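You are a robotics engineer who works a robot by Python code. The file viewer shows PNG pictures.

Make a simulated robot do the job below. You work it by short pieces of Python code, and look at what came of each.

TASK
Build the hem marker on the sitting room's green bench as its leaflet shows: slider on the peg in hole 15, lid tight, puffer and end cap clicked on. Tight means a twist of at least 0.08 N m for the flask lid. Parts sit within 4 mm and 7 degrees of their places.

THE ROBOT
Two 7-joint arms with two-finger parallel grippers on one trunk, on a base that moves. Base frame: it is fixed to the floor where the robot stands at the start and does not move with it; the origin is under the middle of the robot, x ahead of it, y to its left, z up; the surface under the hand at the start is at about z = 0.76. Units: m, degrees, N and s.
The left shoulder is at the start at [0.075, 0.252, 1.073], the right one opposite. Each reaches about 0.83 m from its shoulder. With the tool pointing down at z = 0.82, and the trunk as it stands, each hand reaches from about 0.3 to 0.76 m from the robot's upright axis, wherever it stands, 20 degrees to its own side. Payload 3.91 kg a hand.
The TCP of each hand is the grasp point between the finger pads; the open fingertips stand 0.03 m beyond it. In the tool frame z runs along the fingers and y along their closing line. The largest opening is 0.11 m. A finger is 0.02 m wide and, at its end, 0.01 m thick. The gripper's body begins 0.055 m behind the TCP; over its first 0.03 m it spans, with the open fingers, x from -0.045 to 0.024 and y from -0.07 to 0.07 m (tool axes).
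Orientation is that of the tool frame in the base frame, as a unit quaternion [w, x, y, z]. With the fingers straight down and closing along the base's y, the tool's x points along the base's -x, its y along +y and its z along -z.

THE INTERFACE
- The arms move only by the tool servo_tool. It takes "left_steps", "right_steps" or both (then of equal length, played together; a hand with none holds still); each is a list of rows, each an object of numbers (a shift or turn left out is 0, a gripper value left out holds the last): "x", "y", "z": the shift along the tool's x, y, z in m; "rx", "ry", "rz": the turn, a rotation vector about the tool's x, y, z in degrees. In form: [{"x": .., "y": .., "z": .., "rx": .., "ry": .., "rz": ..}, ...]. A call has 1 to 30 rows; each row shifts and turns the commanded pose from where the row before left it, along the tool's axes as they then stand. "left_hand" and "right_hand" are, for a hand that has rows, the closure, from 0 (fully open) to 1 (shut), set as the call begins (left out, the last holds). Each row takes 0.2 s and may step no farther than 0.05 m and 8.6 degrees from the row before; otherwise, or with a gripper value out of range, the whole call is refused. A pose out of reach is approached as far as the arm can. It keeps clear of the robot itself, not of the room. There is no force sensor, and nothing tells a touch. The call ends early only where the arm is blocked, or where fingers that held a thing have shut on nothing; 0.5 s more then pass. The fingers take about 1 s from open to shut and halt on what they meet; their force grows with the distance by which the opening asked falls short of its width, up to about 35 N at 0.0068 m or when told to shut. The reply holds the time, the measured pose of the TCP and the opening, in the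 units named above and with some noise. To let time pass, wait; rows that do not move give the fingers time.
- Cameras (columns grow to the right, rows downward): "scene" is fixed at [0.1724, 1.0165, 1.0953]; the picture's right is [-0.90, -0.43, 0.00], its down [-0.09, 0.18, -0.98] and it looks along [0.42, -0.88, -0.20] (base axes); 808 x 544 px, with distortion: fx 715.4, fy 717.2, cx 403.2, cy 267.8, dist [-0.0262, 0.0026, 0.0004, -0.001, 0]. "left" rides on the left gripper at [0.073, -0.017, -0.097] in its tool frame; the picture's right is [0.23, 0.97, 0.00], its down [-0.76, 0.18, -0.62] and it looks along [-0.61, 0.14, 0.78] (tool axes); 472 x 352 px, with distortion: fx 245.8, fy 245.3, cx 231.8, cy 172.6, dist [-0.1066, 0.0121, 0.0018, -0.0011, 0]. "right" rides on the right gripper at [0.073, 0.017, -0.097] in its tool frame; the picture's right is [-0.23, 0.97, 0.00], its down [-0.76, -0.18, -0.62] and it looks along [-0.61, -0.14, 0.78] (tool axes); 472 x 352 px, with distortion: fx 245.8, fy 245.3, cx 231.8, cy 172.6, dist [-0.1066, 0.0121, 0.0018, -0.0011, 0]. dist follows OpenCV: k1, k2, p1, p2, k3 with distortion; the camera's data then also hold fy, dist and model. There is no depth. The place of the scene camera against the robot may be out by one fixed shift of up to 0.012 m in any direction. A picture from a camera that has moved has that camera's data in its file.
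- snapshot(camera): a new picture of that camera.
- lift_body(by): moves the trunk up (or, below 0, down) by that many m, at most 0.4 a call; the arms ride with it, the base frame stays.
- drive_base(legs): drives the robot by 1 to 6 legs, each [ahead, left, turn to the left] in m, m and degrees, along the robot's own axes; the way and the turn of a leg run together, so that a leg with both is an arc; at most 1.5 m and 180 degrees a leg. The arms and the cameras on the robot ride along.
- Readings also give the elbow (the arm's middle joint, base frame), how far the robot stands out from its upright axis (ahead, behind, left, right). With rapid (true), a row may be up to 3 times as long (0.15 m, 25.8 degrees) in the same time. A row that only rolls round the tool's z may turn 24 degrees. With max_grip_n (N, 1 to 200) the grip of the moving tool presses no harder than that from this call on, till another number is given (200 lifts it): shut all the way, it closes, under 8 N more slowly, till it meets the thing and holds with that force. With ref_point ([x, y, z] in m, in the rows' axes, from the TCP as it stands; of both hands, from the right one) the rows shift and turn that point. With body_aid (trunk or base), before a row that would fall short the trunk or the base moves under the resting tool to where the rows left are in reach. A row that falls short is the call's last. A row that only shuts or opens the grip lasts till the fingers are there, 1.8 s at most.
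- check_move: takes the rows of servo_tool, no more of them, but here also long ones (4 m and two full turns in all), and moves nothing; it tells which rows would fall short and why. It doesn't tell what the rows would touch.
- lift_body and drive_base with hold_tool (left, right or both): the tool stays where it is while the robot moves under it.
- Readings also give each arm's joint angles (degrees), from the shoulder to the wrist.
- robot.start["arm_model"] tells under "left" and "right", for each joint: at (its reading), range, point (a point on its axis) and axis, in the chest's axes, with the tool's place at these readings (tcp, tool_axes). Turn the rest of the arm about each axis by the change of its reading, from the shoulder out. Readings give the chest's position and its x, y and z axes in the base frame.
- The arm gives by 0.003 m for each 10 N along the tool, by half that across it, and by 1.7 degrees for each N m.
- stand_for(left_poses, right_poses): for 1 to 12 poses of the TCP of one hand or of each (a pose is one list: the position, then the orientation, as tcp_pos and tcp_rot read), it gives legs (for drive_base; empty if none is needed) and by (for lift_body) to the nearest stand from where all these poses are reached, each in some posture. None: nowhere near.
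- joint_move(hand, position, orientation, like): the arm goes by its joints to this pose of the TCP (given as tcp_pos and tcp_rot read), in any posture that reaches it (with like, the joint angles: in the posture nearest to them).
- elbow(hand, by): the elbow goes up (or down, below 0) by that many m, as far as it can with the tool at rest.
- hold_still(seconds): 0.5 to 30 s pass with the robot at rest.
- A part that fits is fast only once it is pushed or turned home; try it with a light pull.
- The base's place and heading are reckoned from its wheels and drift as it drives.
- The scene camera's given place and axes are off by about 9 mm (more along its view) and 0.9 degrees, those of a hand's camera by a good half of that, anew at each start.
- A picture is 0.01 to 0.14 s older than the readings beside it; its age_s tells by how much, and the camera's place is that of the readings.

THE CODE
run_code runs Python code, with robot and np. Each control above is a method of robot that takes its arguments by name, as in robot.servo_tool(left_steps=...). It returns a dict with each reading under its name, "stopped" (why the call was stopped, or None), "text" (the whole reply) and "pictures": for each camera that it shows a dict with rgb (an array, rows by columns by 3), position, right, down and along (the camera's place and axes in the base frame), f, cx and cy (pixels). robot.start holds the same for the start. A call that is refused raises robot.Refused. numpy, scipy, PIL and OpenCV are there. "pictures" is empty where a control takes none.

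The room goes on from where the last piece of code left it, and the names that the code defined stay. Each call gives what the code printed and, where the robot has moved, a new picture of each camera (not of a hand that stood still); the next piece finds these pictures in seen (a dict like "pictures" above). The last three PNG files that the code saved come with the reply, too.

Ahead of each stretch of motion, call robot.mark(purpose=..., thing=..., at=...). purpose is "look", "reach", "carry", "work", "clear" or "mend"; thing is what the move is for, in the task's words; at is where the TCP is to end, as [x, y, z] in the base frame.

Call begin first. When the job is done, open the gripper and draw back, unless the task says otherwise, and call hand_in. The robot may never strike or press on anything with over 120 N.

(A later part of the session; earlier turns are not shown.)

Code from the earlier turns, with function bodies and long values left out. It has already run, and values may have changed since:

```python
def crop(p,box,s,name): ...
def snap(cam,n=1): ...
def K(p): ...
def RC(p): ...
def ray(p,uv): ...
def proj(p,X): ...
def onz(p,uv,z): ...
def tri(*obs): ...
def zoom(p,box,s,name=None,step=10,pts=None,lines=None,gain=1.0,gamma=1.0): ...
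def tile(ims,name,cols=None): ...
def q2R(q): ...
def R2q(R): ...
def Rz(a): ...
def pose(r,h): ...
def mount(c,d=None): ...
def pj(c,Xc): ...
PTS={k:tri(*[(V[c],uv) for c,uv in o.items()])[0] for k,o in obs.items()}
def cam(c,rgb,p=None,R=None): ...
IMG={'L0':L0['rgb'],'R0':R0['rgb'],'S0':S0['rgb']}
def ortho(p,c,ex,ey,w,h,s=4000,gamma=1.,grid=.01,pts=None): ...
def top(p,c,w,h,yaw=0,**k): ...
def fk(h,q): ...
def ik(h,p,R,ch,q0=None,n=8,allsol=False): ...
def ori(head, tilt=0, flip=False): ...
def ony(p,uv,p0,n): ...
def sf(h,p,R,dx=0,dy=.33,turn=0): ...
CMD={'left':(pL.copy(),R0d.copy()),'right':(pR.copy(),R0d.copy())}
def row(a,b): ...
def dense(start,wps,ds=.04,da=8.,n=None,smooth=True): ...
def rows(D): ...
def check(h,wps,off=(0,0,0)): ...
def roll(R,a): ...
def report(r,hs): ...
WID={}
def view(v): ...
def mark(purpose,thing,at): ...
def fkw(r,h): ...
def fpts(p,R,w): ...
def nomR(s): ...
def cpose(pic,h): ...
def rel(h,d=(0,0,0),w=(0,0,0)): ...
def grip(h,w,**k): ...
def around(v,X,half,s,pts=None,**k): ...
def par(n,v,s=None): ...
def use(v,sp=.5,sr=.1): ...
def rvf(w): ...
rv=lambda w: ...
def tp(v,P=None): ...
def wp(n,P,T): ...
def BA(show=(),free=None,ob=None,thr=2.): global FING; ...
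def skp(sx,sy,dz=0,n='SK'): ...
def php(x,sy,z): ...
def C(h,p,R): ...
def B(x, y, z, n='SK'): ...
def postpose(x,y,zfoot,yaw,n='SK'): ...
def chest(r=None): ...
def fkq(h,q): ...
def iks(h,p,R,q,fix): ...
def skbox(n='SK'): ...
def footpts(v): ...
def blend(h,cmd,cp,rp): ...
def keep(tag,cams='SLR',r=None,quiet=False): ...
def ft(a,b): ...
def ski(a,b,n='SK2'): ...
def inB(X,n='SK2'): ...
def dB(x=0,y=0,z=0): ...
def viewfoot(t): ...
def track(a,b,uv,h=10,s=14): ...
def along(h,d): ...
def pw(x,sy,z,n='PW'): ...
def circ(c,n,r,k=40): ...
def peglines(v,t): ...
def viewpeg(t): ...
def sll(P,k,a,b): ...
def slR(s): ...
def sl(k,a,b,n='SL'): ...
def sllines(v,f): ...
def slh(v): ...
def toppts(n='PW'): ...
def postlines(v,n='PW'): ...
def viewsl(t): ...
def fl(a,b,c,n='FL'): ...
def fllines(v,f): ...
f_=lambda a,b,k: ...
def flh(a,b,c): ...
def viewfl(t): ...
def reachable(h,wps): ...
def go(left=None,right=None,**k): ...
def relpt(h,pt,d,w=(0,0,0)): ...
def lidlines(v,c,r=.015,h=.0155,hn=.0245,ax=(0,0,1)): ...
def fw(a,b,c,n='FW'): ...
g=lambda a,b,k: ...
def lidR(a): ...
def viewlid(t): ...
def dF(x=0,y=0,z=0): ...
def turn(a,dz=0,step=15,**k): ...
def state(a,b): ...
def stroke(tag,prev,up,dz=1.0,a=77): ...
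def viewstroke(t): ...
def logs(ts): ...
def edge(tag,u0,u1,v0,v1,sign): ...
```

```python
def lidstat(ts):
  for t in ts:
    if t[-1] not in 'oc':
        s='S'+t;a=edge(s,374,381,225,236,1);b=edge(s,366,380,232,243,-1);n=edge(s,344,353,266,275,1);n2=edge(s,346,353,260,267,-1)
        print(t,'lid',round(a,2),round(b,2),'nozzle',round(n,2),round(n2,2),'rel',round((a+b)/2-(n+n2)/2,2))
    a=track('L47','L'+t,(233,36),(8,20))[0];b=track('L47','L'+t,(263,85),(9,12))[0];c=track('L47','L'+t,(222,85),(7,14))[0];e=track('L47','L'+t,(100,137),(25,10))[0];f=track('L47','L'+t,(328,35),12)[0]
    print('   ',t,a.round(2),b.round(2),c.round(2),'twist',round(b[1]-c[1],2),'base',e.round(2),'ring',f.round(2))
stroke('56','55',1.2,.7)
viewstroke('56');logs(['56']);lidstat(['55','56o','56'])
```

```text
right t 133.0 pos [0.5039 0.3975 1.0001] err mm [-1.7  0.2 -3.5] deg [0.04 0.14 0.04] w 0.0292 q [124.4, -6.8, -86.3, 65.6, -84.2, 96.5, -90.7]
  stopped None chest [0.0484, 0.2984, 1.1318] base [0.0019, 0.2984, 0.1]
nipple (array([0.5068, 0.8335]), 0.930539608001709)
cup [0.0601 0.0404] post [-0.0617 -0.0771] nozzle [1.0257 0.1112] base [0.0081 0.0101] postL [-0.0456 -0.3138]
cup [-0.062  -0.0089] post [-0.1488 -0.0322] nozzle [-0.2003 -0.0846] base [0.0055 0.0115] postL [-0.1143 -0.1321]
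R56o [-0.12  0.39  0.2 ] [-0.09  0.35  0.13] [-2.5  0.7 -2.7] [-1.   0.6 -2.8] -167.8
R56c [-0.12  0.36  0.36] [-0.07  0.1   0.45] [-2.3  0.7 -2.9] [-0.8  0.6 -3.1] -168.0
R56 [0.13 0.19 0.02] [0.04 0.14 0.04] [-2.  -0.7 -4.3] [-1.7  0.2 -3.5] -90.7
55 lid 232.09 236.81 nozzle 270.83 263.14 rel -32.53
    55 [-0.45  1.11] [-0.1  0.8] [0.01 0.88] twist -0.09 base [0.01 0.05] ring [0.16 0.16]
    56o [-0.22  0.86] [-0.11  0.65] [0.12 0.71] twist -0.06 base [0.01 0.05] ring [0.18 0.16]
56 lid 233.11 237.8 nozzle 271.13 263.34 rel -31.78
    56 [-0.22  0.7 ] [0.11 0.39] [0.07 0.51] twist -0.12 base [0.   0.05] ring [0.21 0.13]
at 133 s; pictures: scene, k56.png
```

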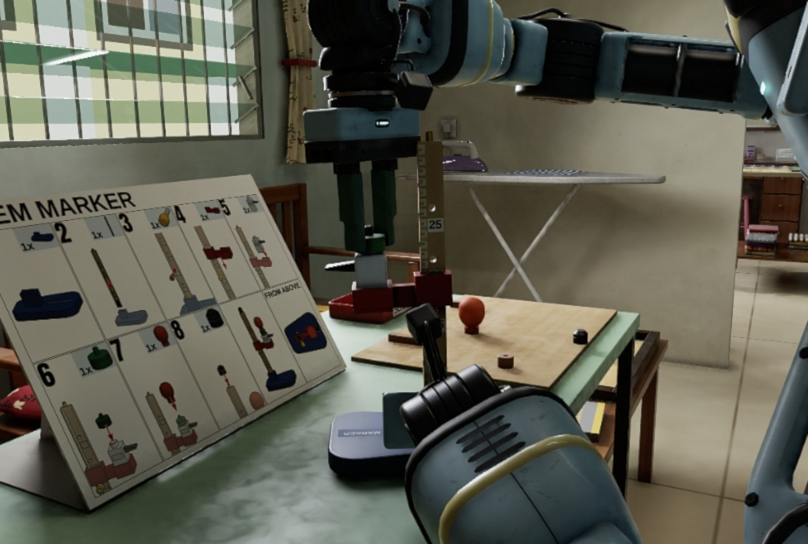

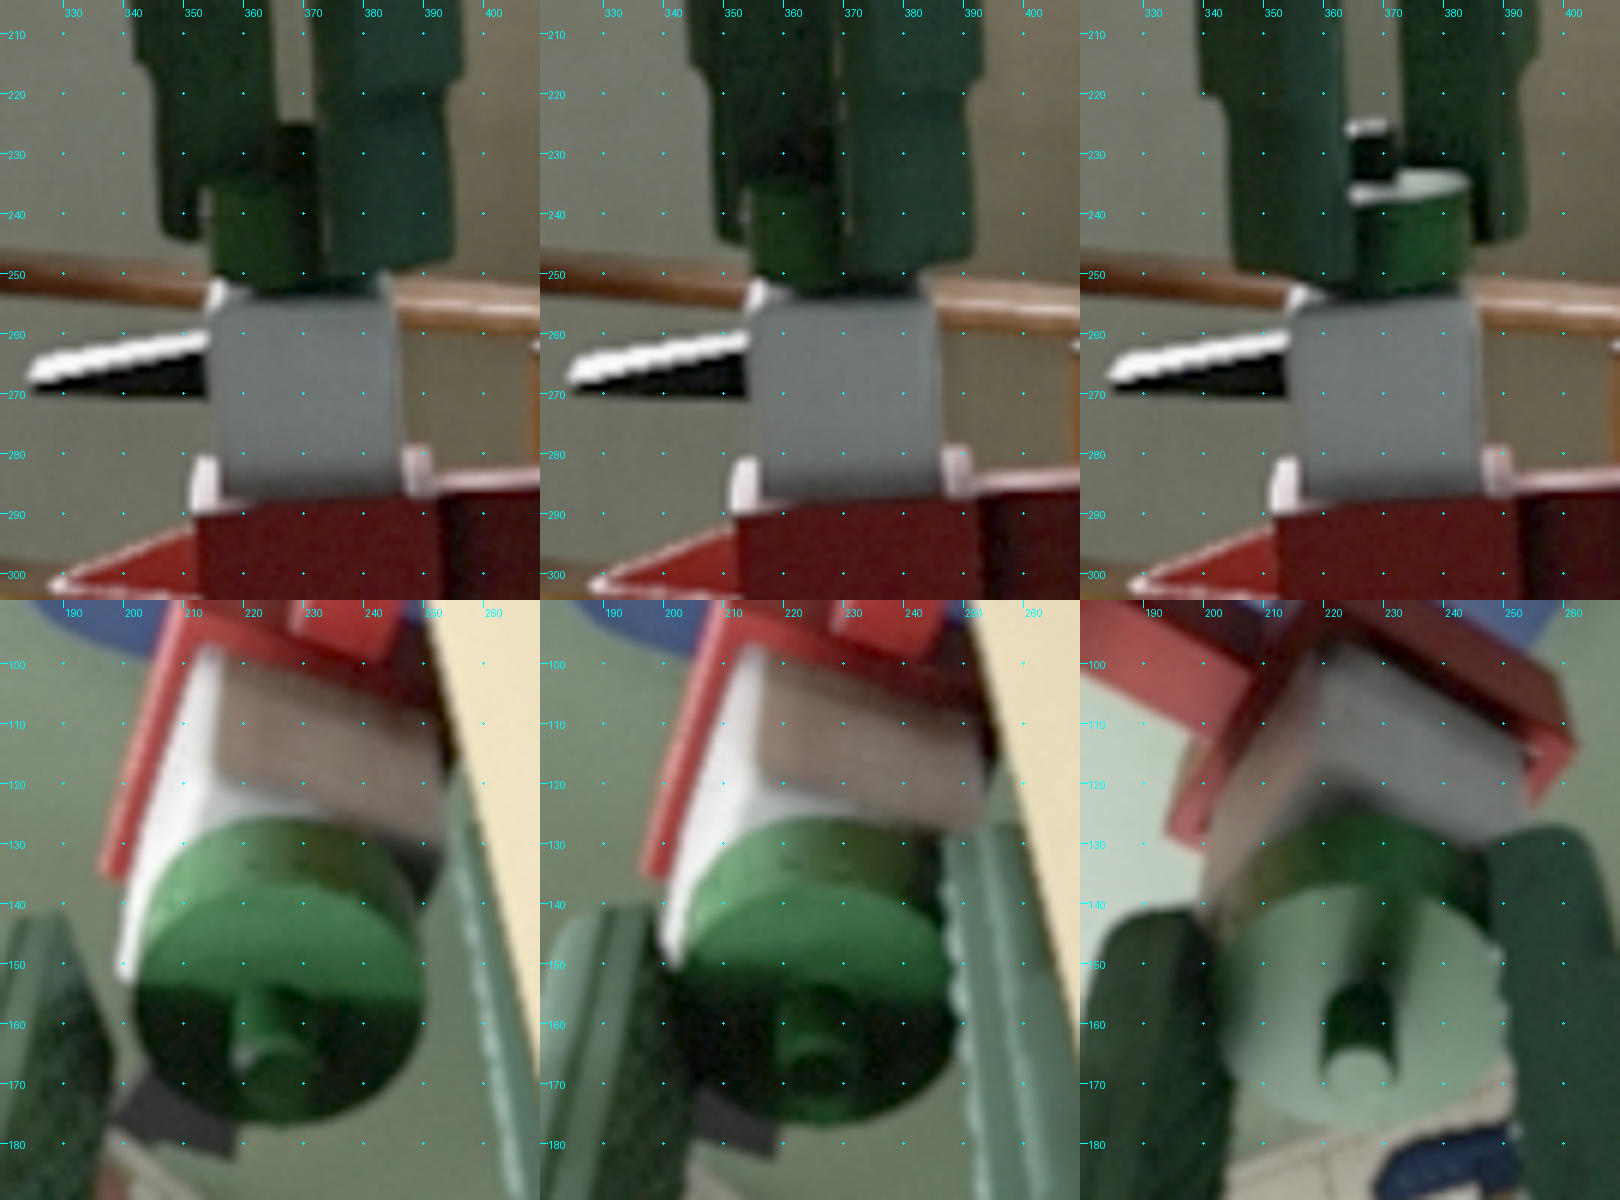

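```python
stroke('57','56',.6,.7)
viewstroke('57');logs(['57']);lidstat(['56','57o','57'])
```

```text
right t 138.7 pos [0.5035 0.3983 1.0018] err mm [-2.1  1.  -1.7] deg [ 0.01 -0.09  0.15] w 0.0289 q [124.8, -6.8, -86.8, 65.7, -83.7, 96.1, -90.7]
  stopped None chest [0.0486, 0.2984, 1.1316] base [0.0019, 0.2984, 0.1]
nipple (array([0.3062, 0.4837]), 0.9183277487754822)
cup [ 0.0846 -0.0991] post [0.2482 0.0996] nozzle [-1.0289 -0.1878] base [0.0076 0.0146] postL [0.0958 0.4854]
cup [ 0.035 -0.041] post [0.1793 0.1562] nozzle [-1.0466 -0.2023] base [0.0038 0.0165] postL [-0.1121  0.7076]
R57o [ 0.08 -0.17  0.1 ] [ 0.16 -0.3   0.03] [-2.5 -0.3 -3.8] [-0.5 -0.6 -3. ] -167.4
R57c [-0.01 -0.17  0.27] [ 0.16 -0.3   0.13] [-1.9  1.8 -4.5] [-1.8  0.9 -2. ] -167.6
R57 [0.22 0.09 0.22] [ 0.01 -0.09  0.15] [-1.8 -0.1 -2.4] [-2.1  1.  -1.7] -90.7
56 lid 233.11 237.8 nozzle 271.13 263.34 rel -31.78
    56 [-0.22  0.7 ] [0.11 0.39] [0.07 0.51] twist -0.12 base [0.   0.05] ring [0.21 0.13]
    57o [-0.29  0.42] [0.1  0.27] [0.11 0.35] twist -0.07 base [-0.    0.05] ring [0.2  0.15]
57 lid 233.47 238.35 nozzle 270.76 263.17 rel -31.05
    57 [-0.36  1.28] [0.01 1.03] [0.07 1.03] twist 0.01 base [-0.    0.06] ring [0.24 0.12]
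at 139 s; pictures: scene, k57.png
```

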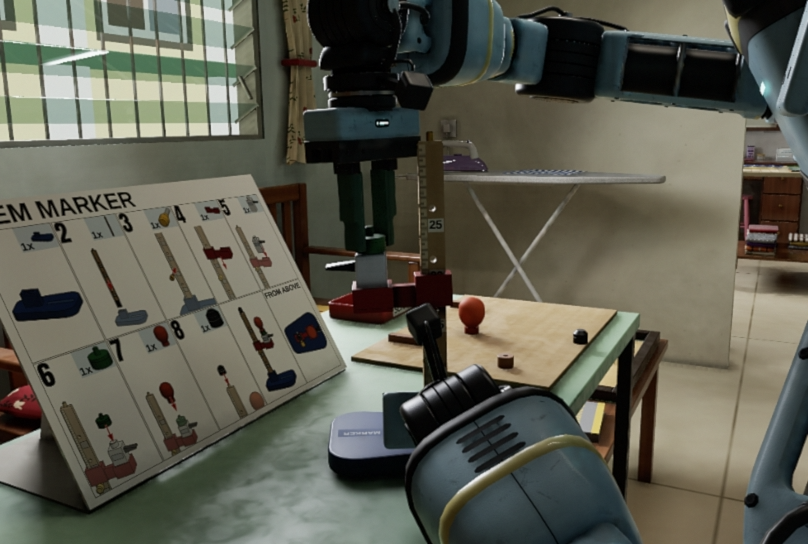

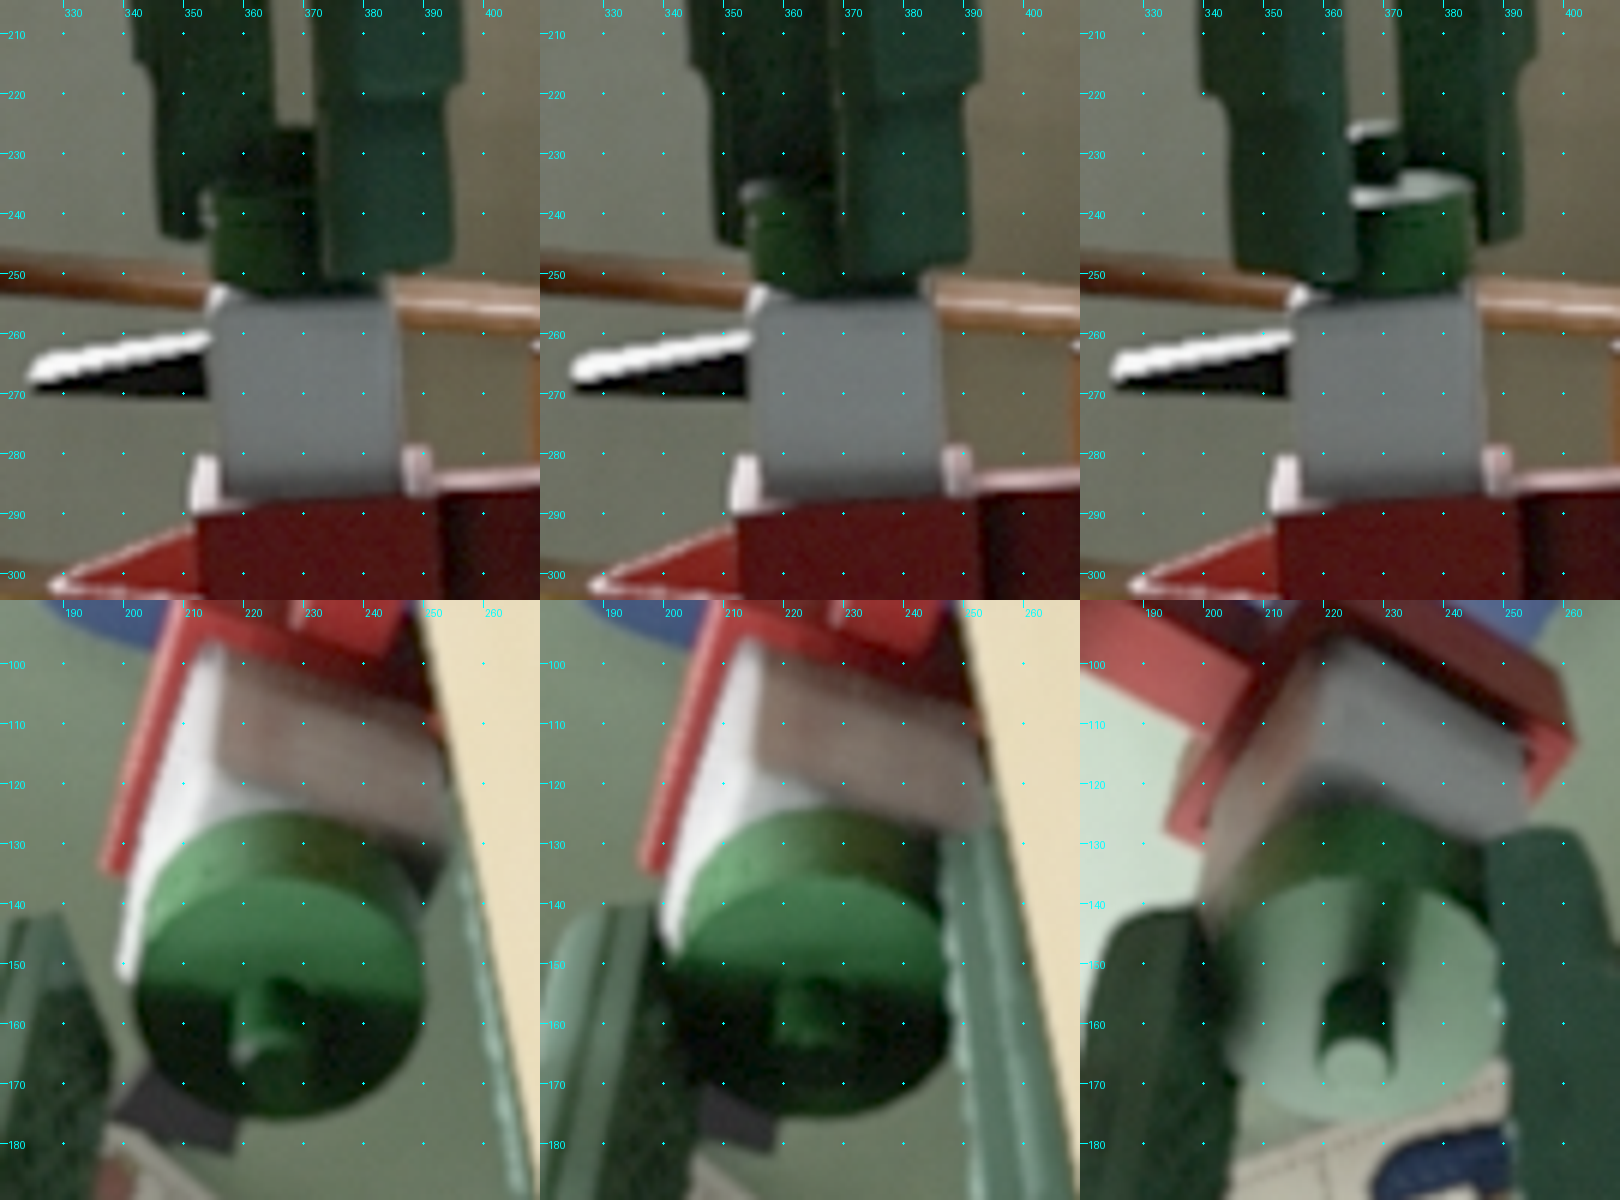

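```python
stroke('58','57',.4,.4)
viewstroke('58');logs(['58']);lidstat(['57','58o','58'])
```

```text
right t 144.2 pos [0.5034 0.3971 1.0005] err mm [-2.2 -0.2 -3. ] deg [-0.22 -0.06  0.04] w 0.0293 q [125.3, -7.1, -87.2, 65.2, -83.2, 96.2, -90.9]
  stopped None chest [0.0483, 0.2985, 1.1297] base [0.0019, 0.2984, 0.1]
nipple (array([-0.3815,  0.1804]), 0.9343719482421875)
cup [-0.6257 -0.0846] post [-0.3542  0.0453] nozzle [-0.8183 -0.1013] base [0.0163 0.0065] postL [-0.3211 -0.0027]
cup [-0.6184 -0.1077] post [-0.2457  0.0987] nozzle [ 0.5114 -0.9933] base [0.0116 0.0115] postL [-0.2979  0.2617]
R58o [0.05 0.31 0.5 ] [0.13 0.22 0.54] [-2.9  0.7 -3.4] [-2.2 -0.3 -3.3] -168.1
R58c [-0.01  0.26 -0.05] [ 0.12  0.21 -0.13] [-1.6  1.  -5. ] [-2.1 -0.4 -3.4] -167.7
R58 [-0.2   0.19  0.13] [-0.22 -0.06  0.04] [-0.3  1.7 -4.3] [-2.2 -0.2 -3. ] -90.9
57 lid 233.47 238.35 nozzle 270.76 263.17 rel -31.05
    57 [-0.36  1.28] [0.01 1.03] [0.07 1.03] twist 0.01 base [-0.    0.06] ring [0.24 0.12]
    58o [-0.25  0.93] [-0.09  0.73] [0.12 0.74] twist -0.01 base [-0.01  0.06] ring [0.22 0.15]
58 lid 233.37 238.69 nozzle 270.51 262.75 rel -30.6
    58 [-0.88  1.27] [-0.21  0.76] [-0.33  0.94] twist -0.18 base [-0.01  0.05] ring [0.26 0.08]
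at 144 s; pictures: scene, k58.png
```

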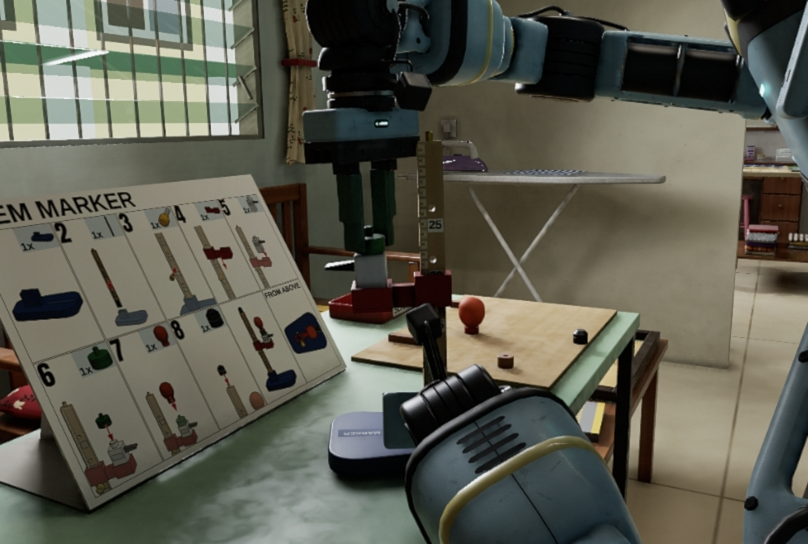

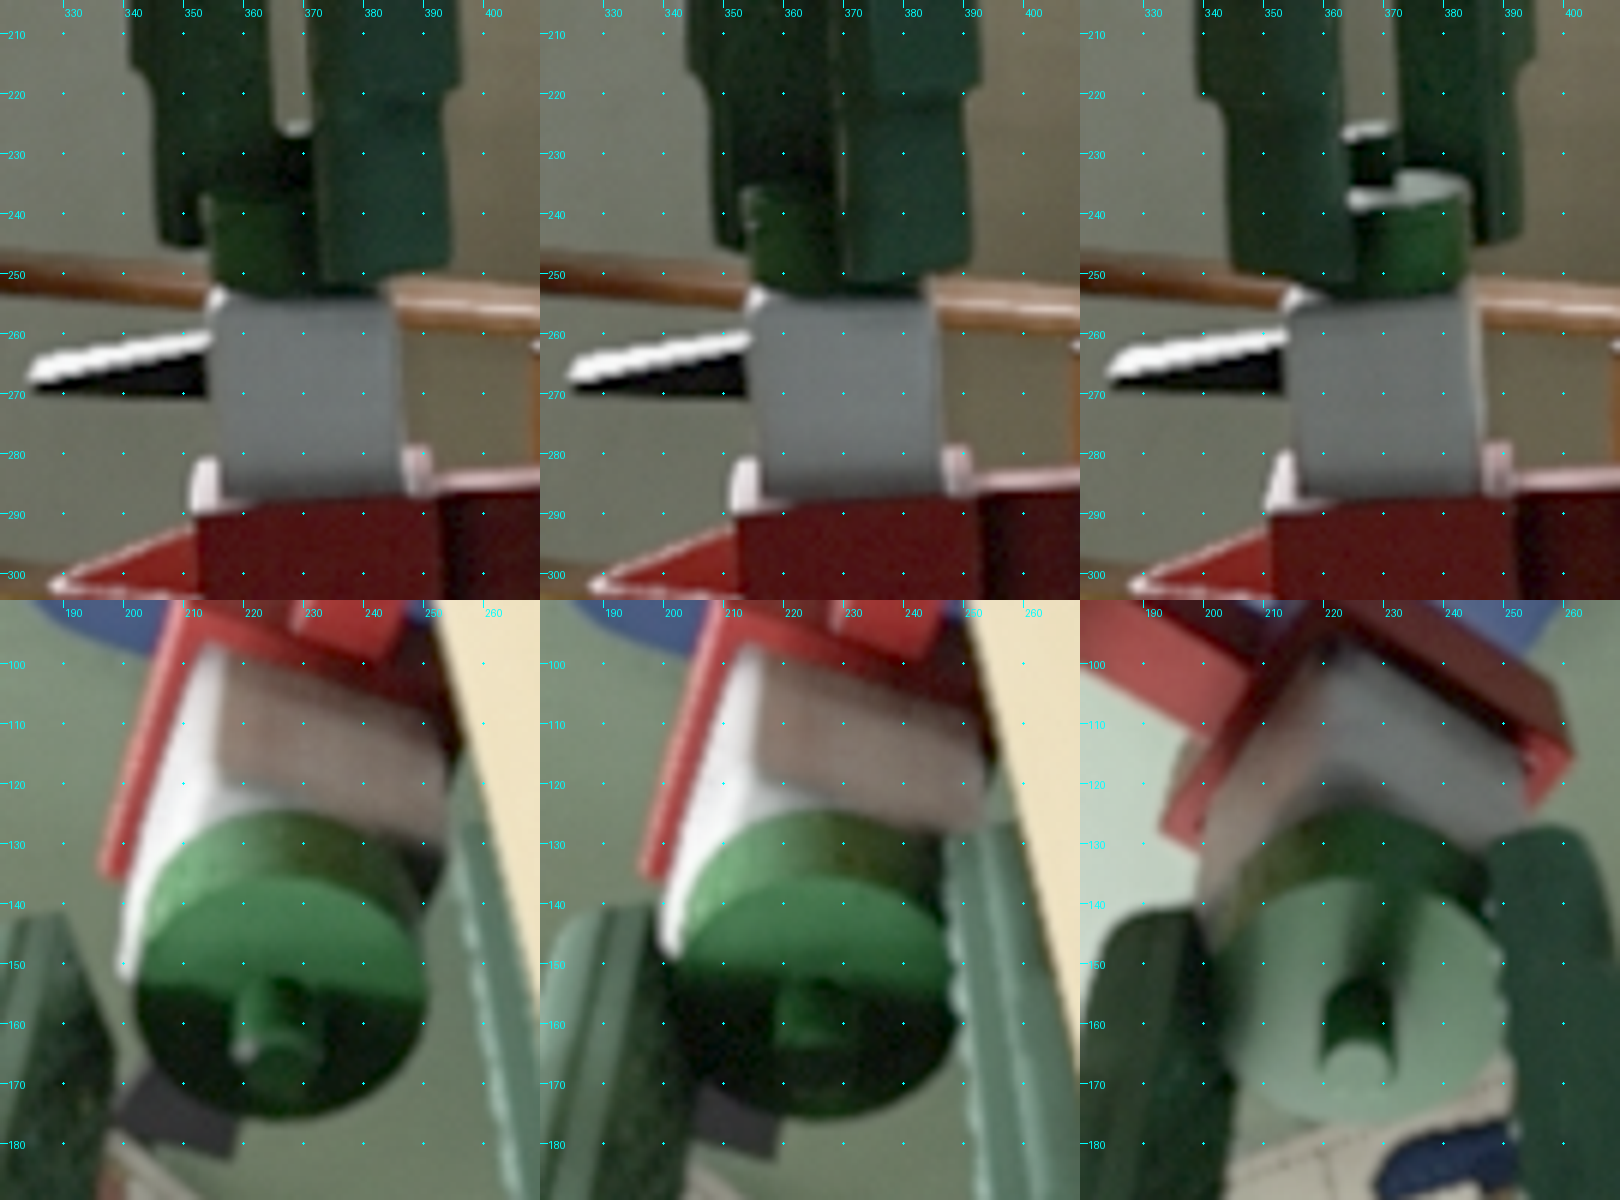

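```python
A58={c:snap(c,8)['rgb'] for c in ('right','scene')};print(np.abs(A58['right'].astype(float)-IMG['R58']).mean())
stroke('59','58',.1,.1,a=45)
A59={c:snap(c,8)['rgb'] for c in ('right','scene')}
logs(['58','59']);lidstat(['58','59o','59'])
tile([zoom(A['right'],(185,90,270,185),8,gamma=.5) for A in (A58,A59)]+[zoom(A['scene'],(340,215,400,285),11,gamma=.5) for A in (A58,A59)],'k59.png',2)
```

```text
4.1429001348228045
right t 148.7 pos [0.5059 0.398  1.0007] err mm [ 0.3  0.7 -2.8] deg [-0.07  0.15 -0.07] w 0.0295 q [124.9, -7.1, -86.6, 64.9, -83.6, 96.6, -91.0]
  stopped None chest [0.0484, 0.2984, 1.1298] base [0.0019, 0.2984, 0.1]
nipple (array([0.2107, 0.1544]), 0.940833330154419)
cup [ 0.4524 -0.003 ] post [0.5988 0.0218] nozzle [0.3263 0.0452] base [0.0077 0.0089] postL [0.2993 0.2854]
cup [-0.14   -0.4738] post [0.2391 0.2066] nozzle [ 0.1612 -1.0051] base [0.0064 0.0066] postL [-0.0783  0.9159]
R58o [0.05 0.31 0.5 ] [0.13 0.22 0.54] [-2.9  0.7 -3.4] [-2.2 -0.3 -3.3] -168.1
R58c [-0.01  0.26 -0.05] [ 0.12  0.21 -0.13] [-1.6  1.  -5. ] [-2.1 -0.4 -3.4] -167.7
R58 [-0.2   0.19  0.13] [-0.22 -0.06  0.04] [-0.3  1.7 -4.3] [-2.2 -0.2 -3. ] -90.9
R59o [ 0.14 -0.03  0.44] [0.1  0.1  0.33] [-1.3 -0.2 -3. ] [-1.8 -0.2 -3. ] -136.0
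R59c [-0.03 -0.09  0.19] [ 0.01 -0.04  0.22] [-1.3  0.6 -4.1] [-2.5 -0.3 -3. ] -135.7
R59 [-0.11  0.33  0.05] [-0.07  0.15 -0.07] [-0.3  0.9 -4.3] [ 0.3  0.7 -2.8] -91.0
58 lid 233.37 238.69 nozzle 270.51 262.75 rel -30.6
    58 [-0.88  1.27] [-0.21  0.76] [-0.33  0.94] twist -0.18 base [-0.01  0.05] ring [0.26 0.08]
    59o [-0.15  0.65] [0.12 0.33] [0.13 0.45] twist -0.12 base [-0.01  0.07] ring [0.21 0.12]
59 lid 233.38 238.89 nozzle 270.52 262.92 rel -30.58
    59 [-0.17  1.65] [0.14 1.36] [0.05 1.17] twist 0.19 base [-0.02  0.07] ring [0.2  0.12]
at 149 s; pictures: scene, k59.png
```

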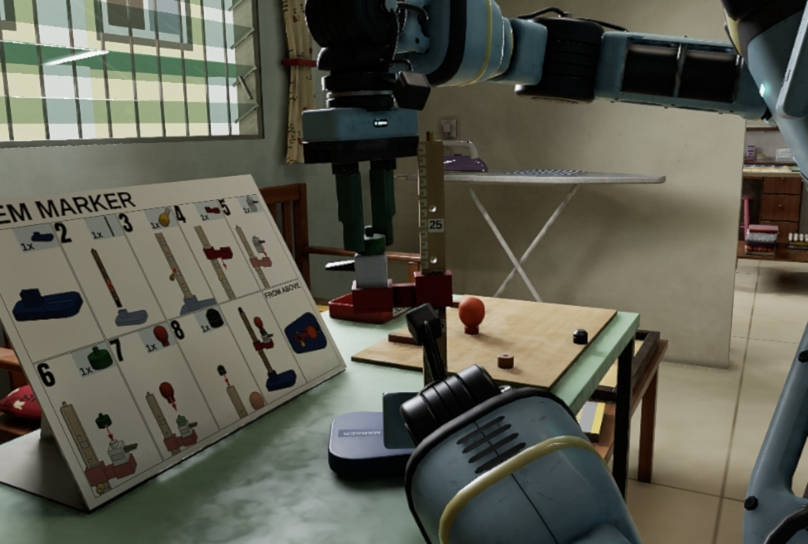

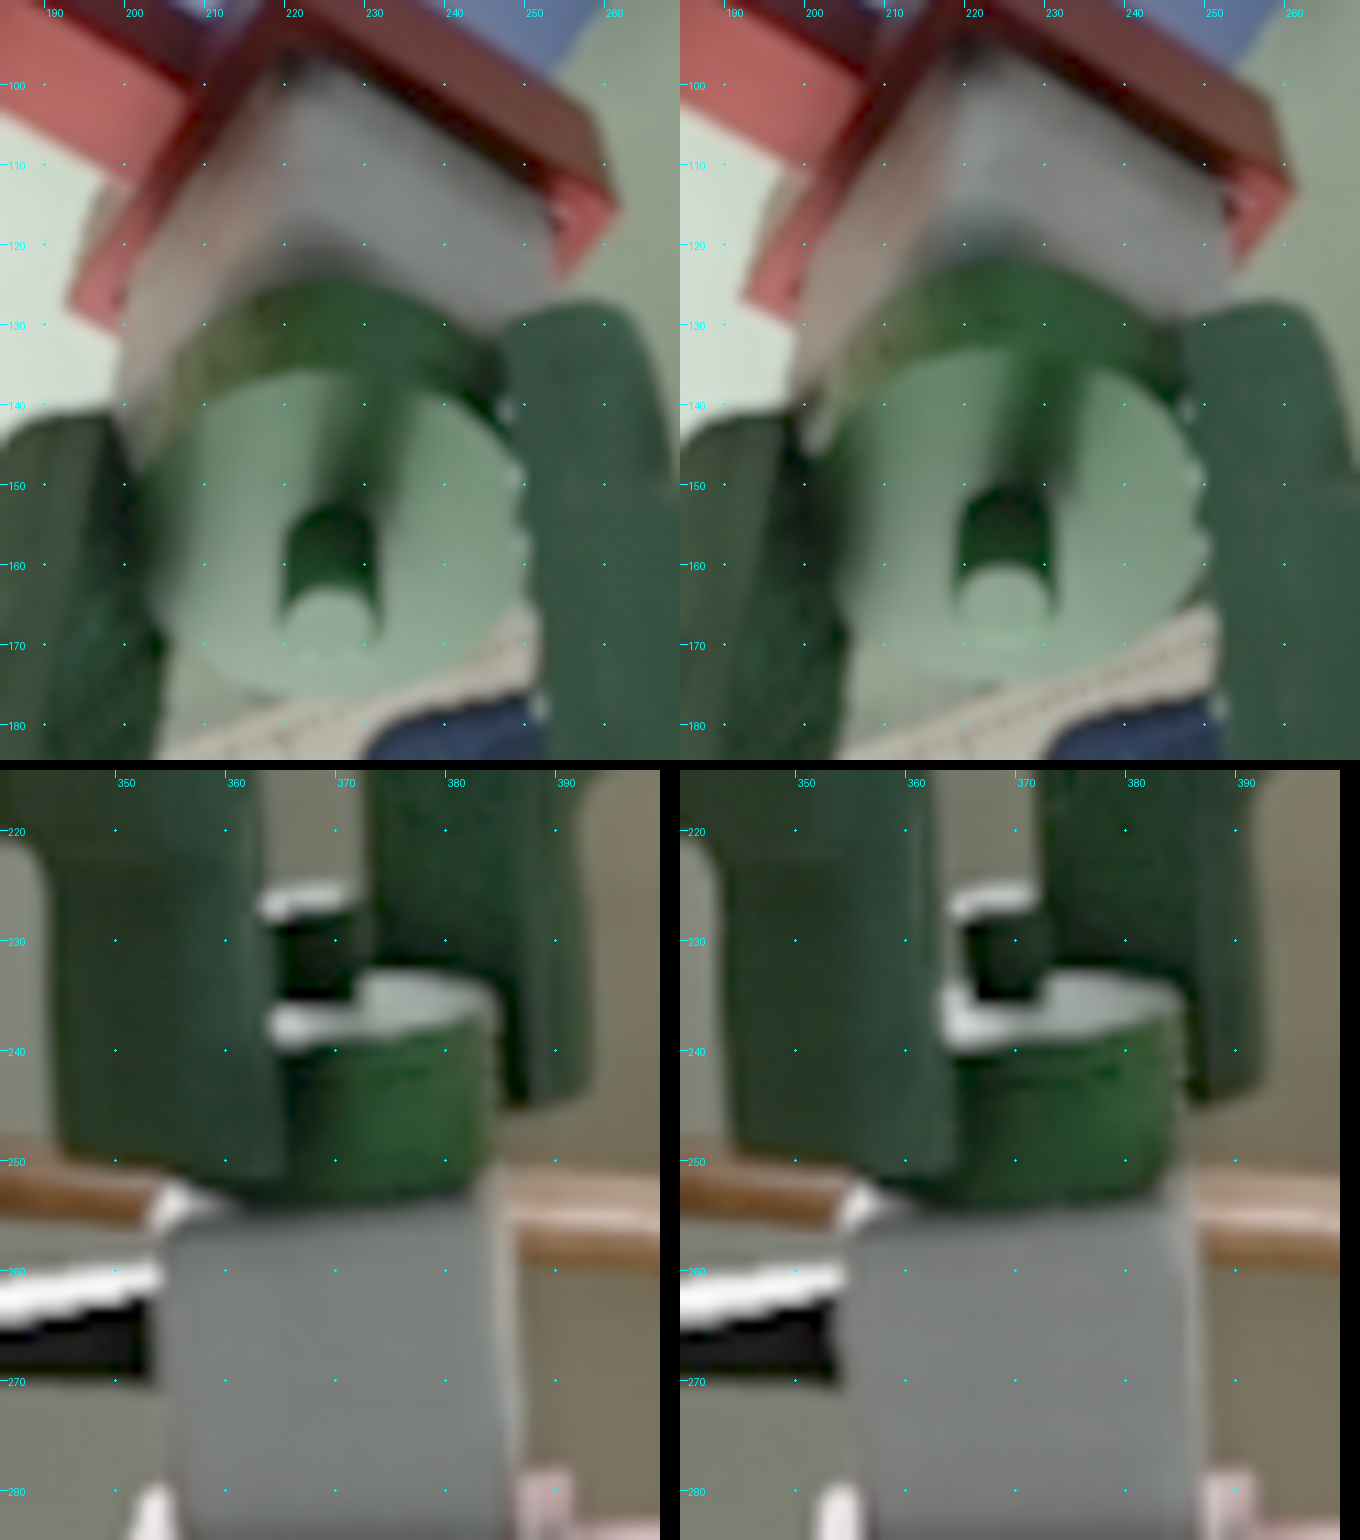

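```python
grip('right',0,max_grip_n=26);keep('60c',quiet=True)
turn(6,step=2);keep('60',quiet=True)
logs(['59','60']);lidstat(['59','60c','60']);state('60c','60')
tile([zoom(view('R'+k),(130,40,290,200),5,gamma=.6) for k in ('60c','60')]+[zoom(view('S'+k),(315,200,475,320),5,gamma=.6) for k in ('60c','60')],'k60.png',2)
```

```text
right t 149.3 pos [0.5058 0.398  1.0007] err mm [ 0.2  0.7 -2.8] deg [-0.2   0.06  0.16] w 0.0285 q [125.0, -7.0, -86.7, 65.2, -83.8, 96.5, -90.9]
  stopped None chest [0.0484, 0.2985, 1.1297] base [0.0019, 0.2984, 0.1]
right t 150.2 pos [0.5056 0.3977 1.001 ] err mm [ 0.   0.4 -2.5] deg [-0.33  0.16  0.8 ] w 0.0284 q [125.1, -7.2, -86.8, 65.0, -83.6, 96.6, -85.8]
  stopped None chest [0.0484, 0.2983, 1.1298] base [0.0019, 0.2983, 0.1]
R59o [ 0.14 -0.03  0.44] [0.1  0.1  0.33] [-1.3 -0.2 -3. ] [-1.8 -0.2 -3. ] -136.0
R59c [-0.03 -0.09  0.19] [ 0.01 -0.04  0.22] [-1.3  0.6 -4.1] [-2.5 -0.3 -3. ] -135.7
R59 [-0.11  0.33  0.05] [-0.07  0.15 -0.07] [-0.3  0.9 -4.3] [ 0.3  0.7 -2.8] -91.0
R60c [-0.    0.04  0.08] [-0.2   0.06  0.16] [-0.9  0.5 -3.8] [ 0.2  0.7 -2.8] -90.9
R60 [-0.33  0.15  0.85] [-0.33  0.16  0.8 ] [-1.3  0.9 -2.7] [ 0.   0.4 -2.5] -85.8
59 lid 233.38 238.89 nozzle 270.52 262.92 rel -30.58
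    59 [-0.17  1.65] [0.14 1.36] [0.05 1.17] twist 0.19 base [-0.02  0.07] ring [0.2  0.12]
    60c [-0.21  1.65] [0.09 1.26] [0.06 1.14] twist 0.12 base [-0.02  0.07] ring [0.19 0.12]
60 lid 233.06 238.66 nozzle 270.13 262.36 rel -30.39
    60 [-0.43  2.05] [-0.14  1.7 ] [-0.07  1.37] twist 0.33 base [-0.02  0.08] ring [0.15 0.1 ]
cup [-0.2161 -0.2052] post [0.1159 0.1659] nozzle [ 0.8359 -0.8404] base [0.0087 0.0102] postL [-0.048   0.3837]
at 150 s; pictures: scene, right, k60.png
```

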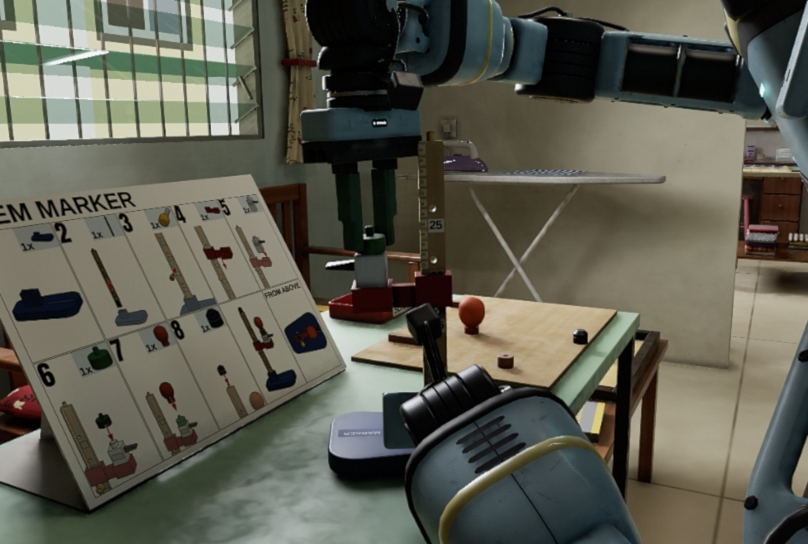

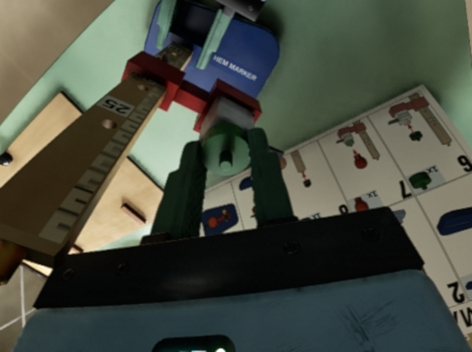

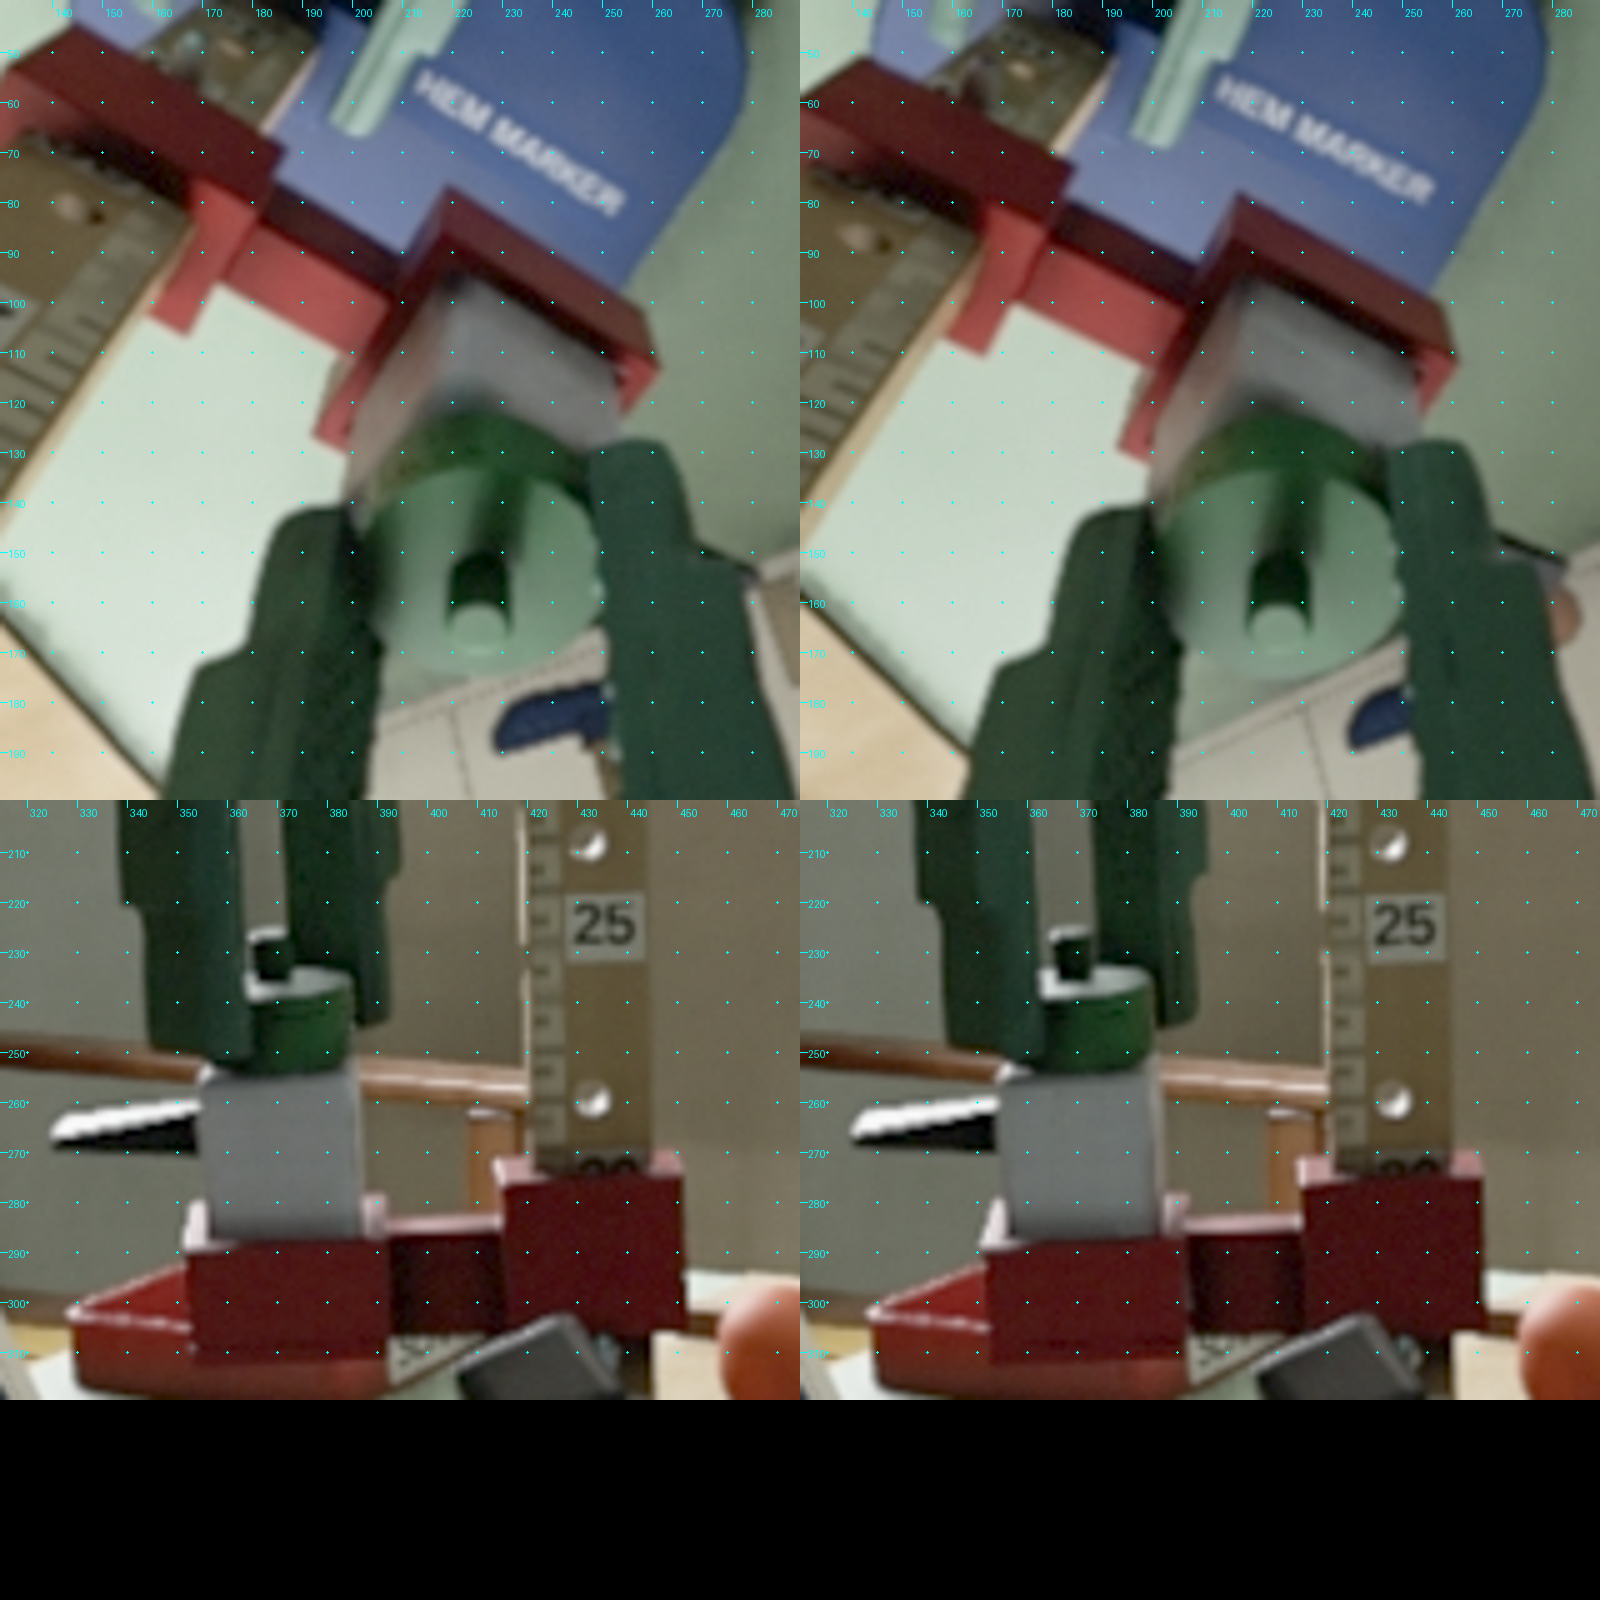

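```python
mark('clear','flask lid',rel('right',dF(0,0,45))[0])
go(right=[CMD['right']],rw=.06,quiet=True,max_grip_n=200)
go(right=[(rel('right',dF(0,0,45))[0],CMD['right'][1]@Rz(-22))],ds=.02,quiet=True)
keep('61')
pf=PTS['puff'].copy();print(pf);Rpf=ori(10,0)
mark('reach','puffer',pf+[0,0,.018])
go(right=[([.545,.27,1.045],ori(3,0)),([.553,.04,.94],Rpf),C('right',pf+[0,0,.066],Rpf)])
keep('62')
def pufflines(v,c,ax=(0,0,1),r=.0205,hz=.0235,hb=.0345):
    ax=np.array(ax,float);return [proj(view(v),circ(c+ax*hz*np.sin(t),ax,r*np.cos(t))) for t in np.radians([-60,-30,0,30,60,80])]+[proj(view(v),circ(c-ax*hb,ax,.0105))]
tile([around(v,pf-[0,0,.005],(45,45),7,lines=pufflines(v,pf),gamma=.8) for v in ('R62','R4','R2')]+[around('S62',pf-[0,0,.005],(26,26),12,lines=pufflines('S62',pf),gamma=.8)],'p62.png',2)
```

```text
L61 est [0.4388 0.383  0.8066] cam-est [-0.6  0.5 -2. ] [-0.22 -0.03 -0.34] read-est [0.1 0.7 0. ] fk-cmd [-0.9 -0.2 -0.7]
R61 est [0.5052 0.3985 1.0465] cam-est [-0.7  1.2 -0.9] [0.08 0.16 0.19] read-est [ 1.1  0.  -0. ] fk-cmd [-1.7 -0.1 -1.5]
[ 0.5531 -0.0221  0.8009]
right t 155.4 pos [ 0.5547 -0.0214  0.8684] err mm [ 0.   0.3 -0.3] deg [-0.11  0.    0.01] w 0.0597 q [110.3, 50.5, -89.6, 89.5, -95.0, 84.4, -150.8]
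  stopped None chest [0.0482, 0.2986, 1.1302] base [0.0019, 0.2984, 0.1]
L62 est [0.4388 0.383  0.8066] cam-est [-0.7  0.6 -1.9] [-0.21 -0.02 -0.33] read-est [0.1 0.7 0. ] fk-cmd [-0.9 -0.3 -0.7]
R62 est [ 0.5531 -0.0212  0.8667] cam-est [ 1.3  1.8 -0.3] [-0.11  0.02  0.05] read-est [ 1.6 -0.2  1.7] fk-cmd [-0.5  0.6 -2.6]
at 155 s; pictures: scene, right, p62.png
```

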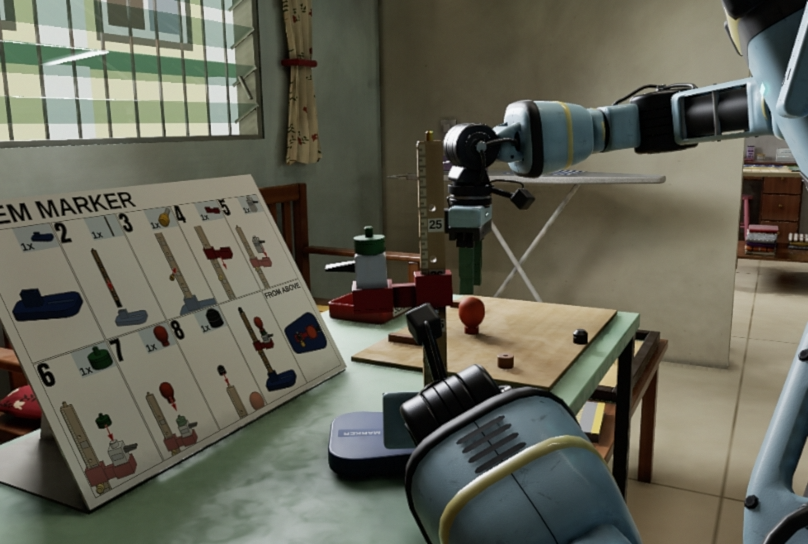

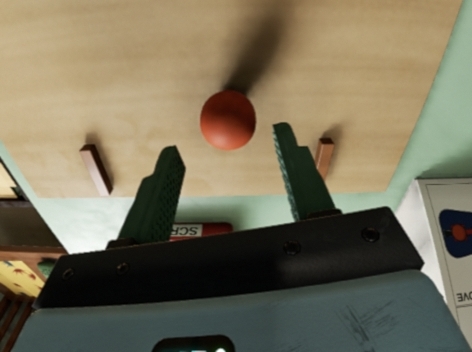

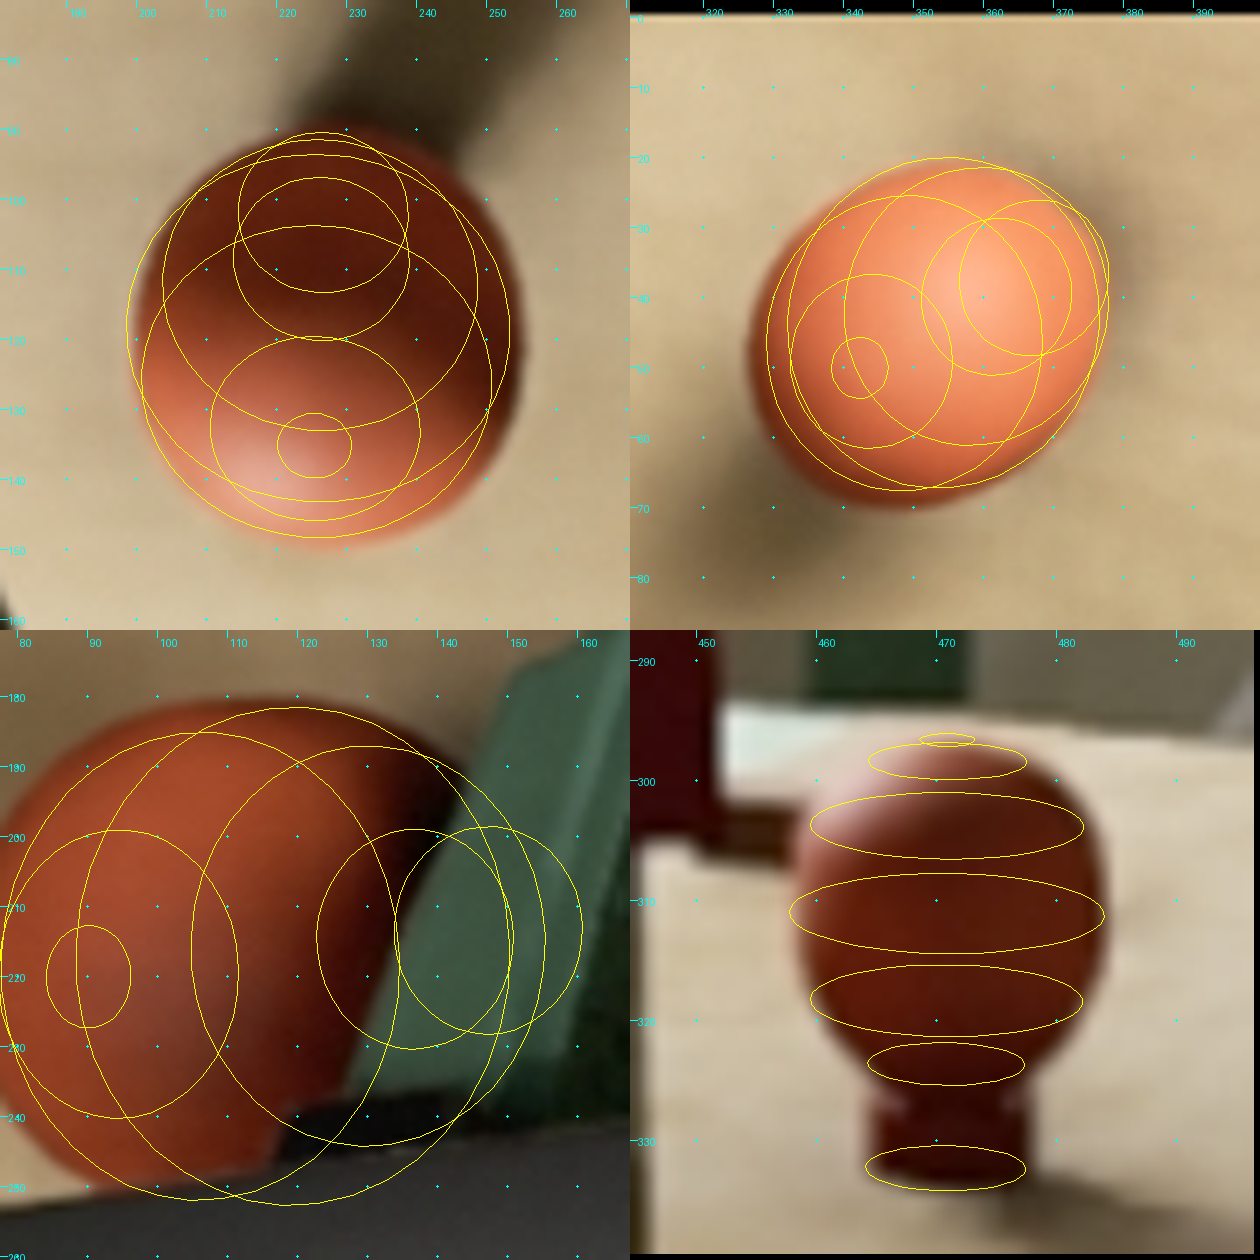

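```python
p,R=tp('R62');pf2=pf+R[:,1]*.0013-R[:,0]*.0002
go(right=[rel('right',pf2+[0,0,.0175]-p)],ds=.016)
keep('63','SR')
grip('right',0,max_grip_n=30)
keep('64','SR')
PC=np.array([0,0,.0175])
def pfh(v,t): p,R=tp('R'+t);return pufflines(v,p+R@PC,-R[:,2],.021,.0245)
tile([around('R'+t,pf2,(50,50),7,lines=pfh('R'+t,t),gamma=.8) for t in ('63','64')]+[around('S'+t,pf2-[0,0,.005],(28,28),12,fpts(*tp('R'+t),WID['R'+t]),lines=pfh('S'+t,t)[-1:],gamma=.7) for t in ('63','64')],'p64.png',2)
print(tp('R64')[0]-pf2)
```

```text
right t 156.7 pos [ 0.5527 -0.0192  0.8178] err mm [-0.9  1.7 -2. ] deg [-0.21 -0.12  0.01] w 0.0597 q [106.5, 49.2, -92.4, 87.4, -97.3, 78.6, -150.9]
  stopped None chest [0.0487, 0.2987, 1.1321] base [0.0019, 0.2983, 0.1]
R63 est [ 0.552  -0.0204  0.8178] cam-est [-0.6  0.7 -0.2] [-0.18  0.07 -0.04] read-est [0.7 1.2 0. ] fk-cmd [ 0.1  1.4 -0.9]
right t 157.8 pos [ 0.5529 -0.0193  0.8176] err mm [-0.7  1.6 -2.2] deg [-0.21 -0.12 -0.11] w 0.0395 q [106.5, 49.2, -92.4, 87.3, -97.3, 78.6, -150.9]
  stopped None chest [0.0488, 0.2987, 1.1321] base [0.0019, 0.2983, 0.1]
R64 est [ 0.552  -0.0204  0.8178] cam-est [-0.4  0.7 -0.4] [-0.18  0.05 -0.05] read-est [ 0.9  1.1 -0.2] fk-cmd [ 0.5  0.9 -1. ]
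[-0.0008  0.0001  0.0168]
at 158 s; pictures: scene, right, p64.png
```

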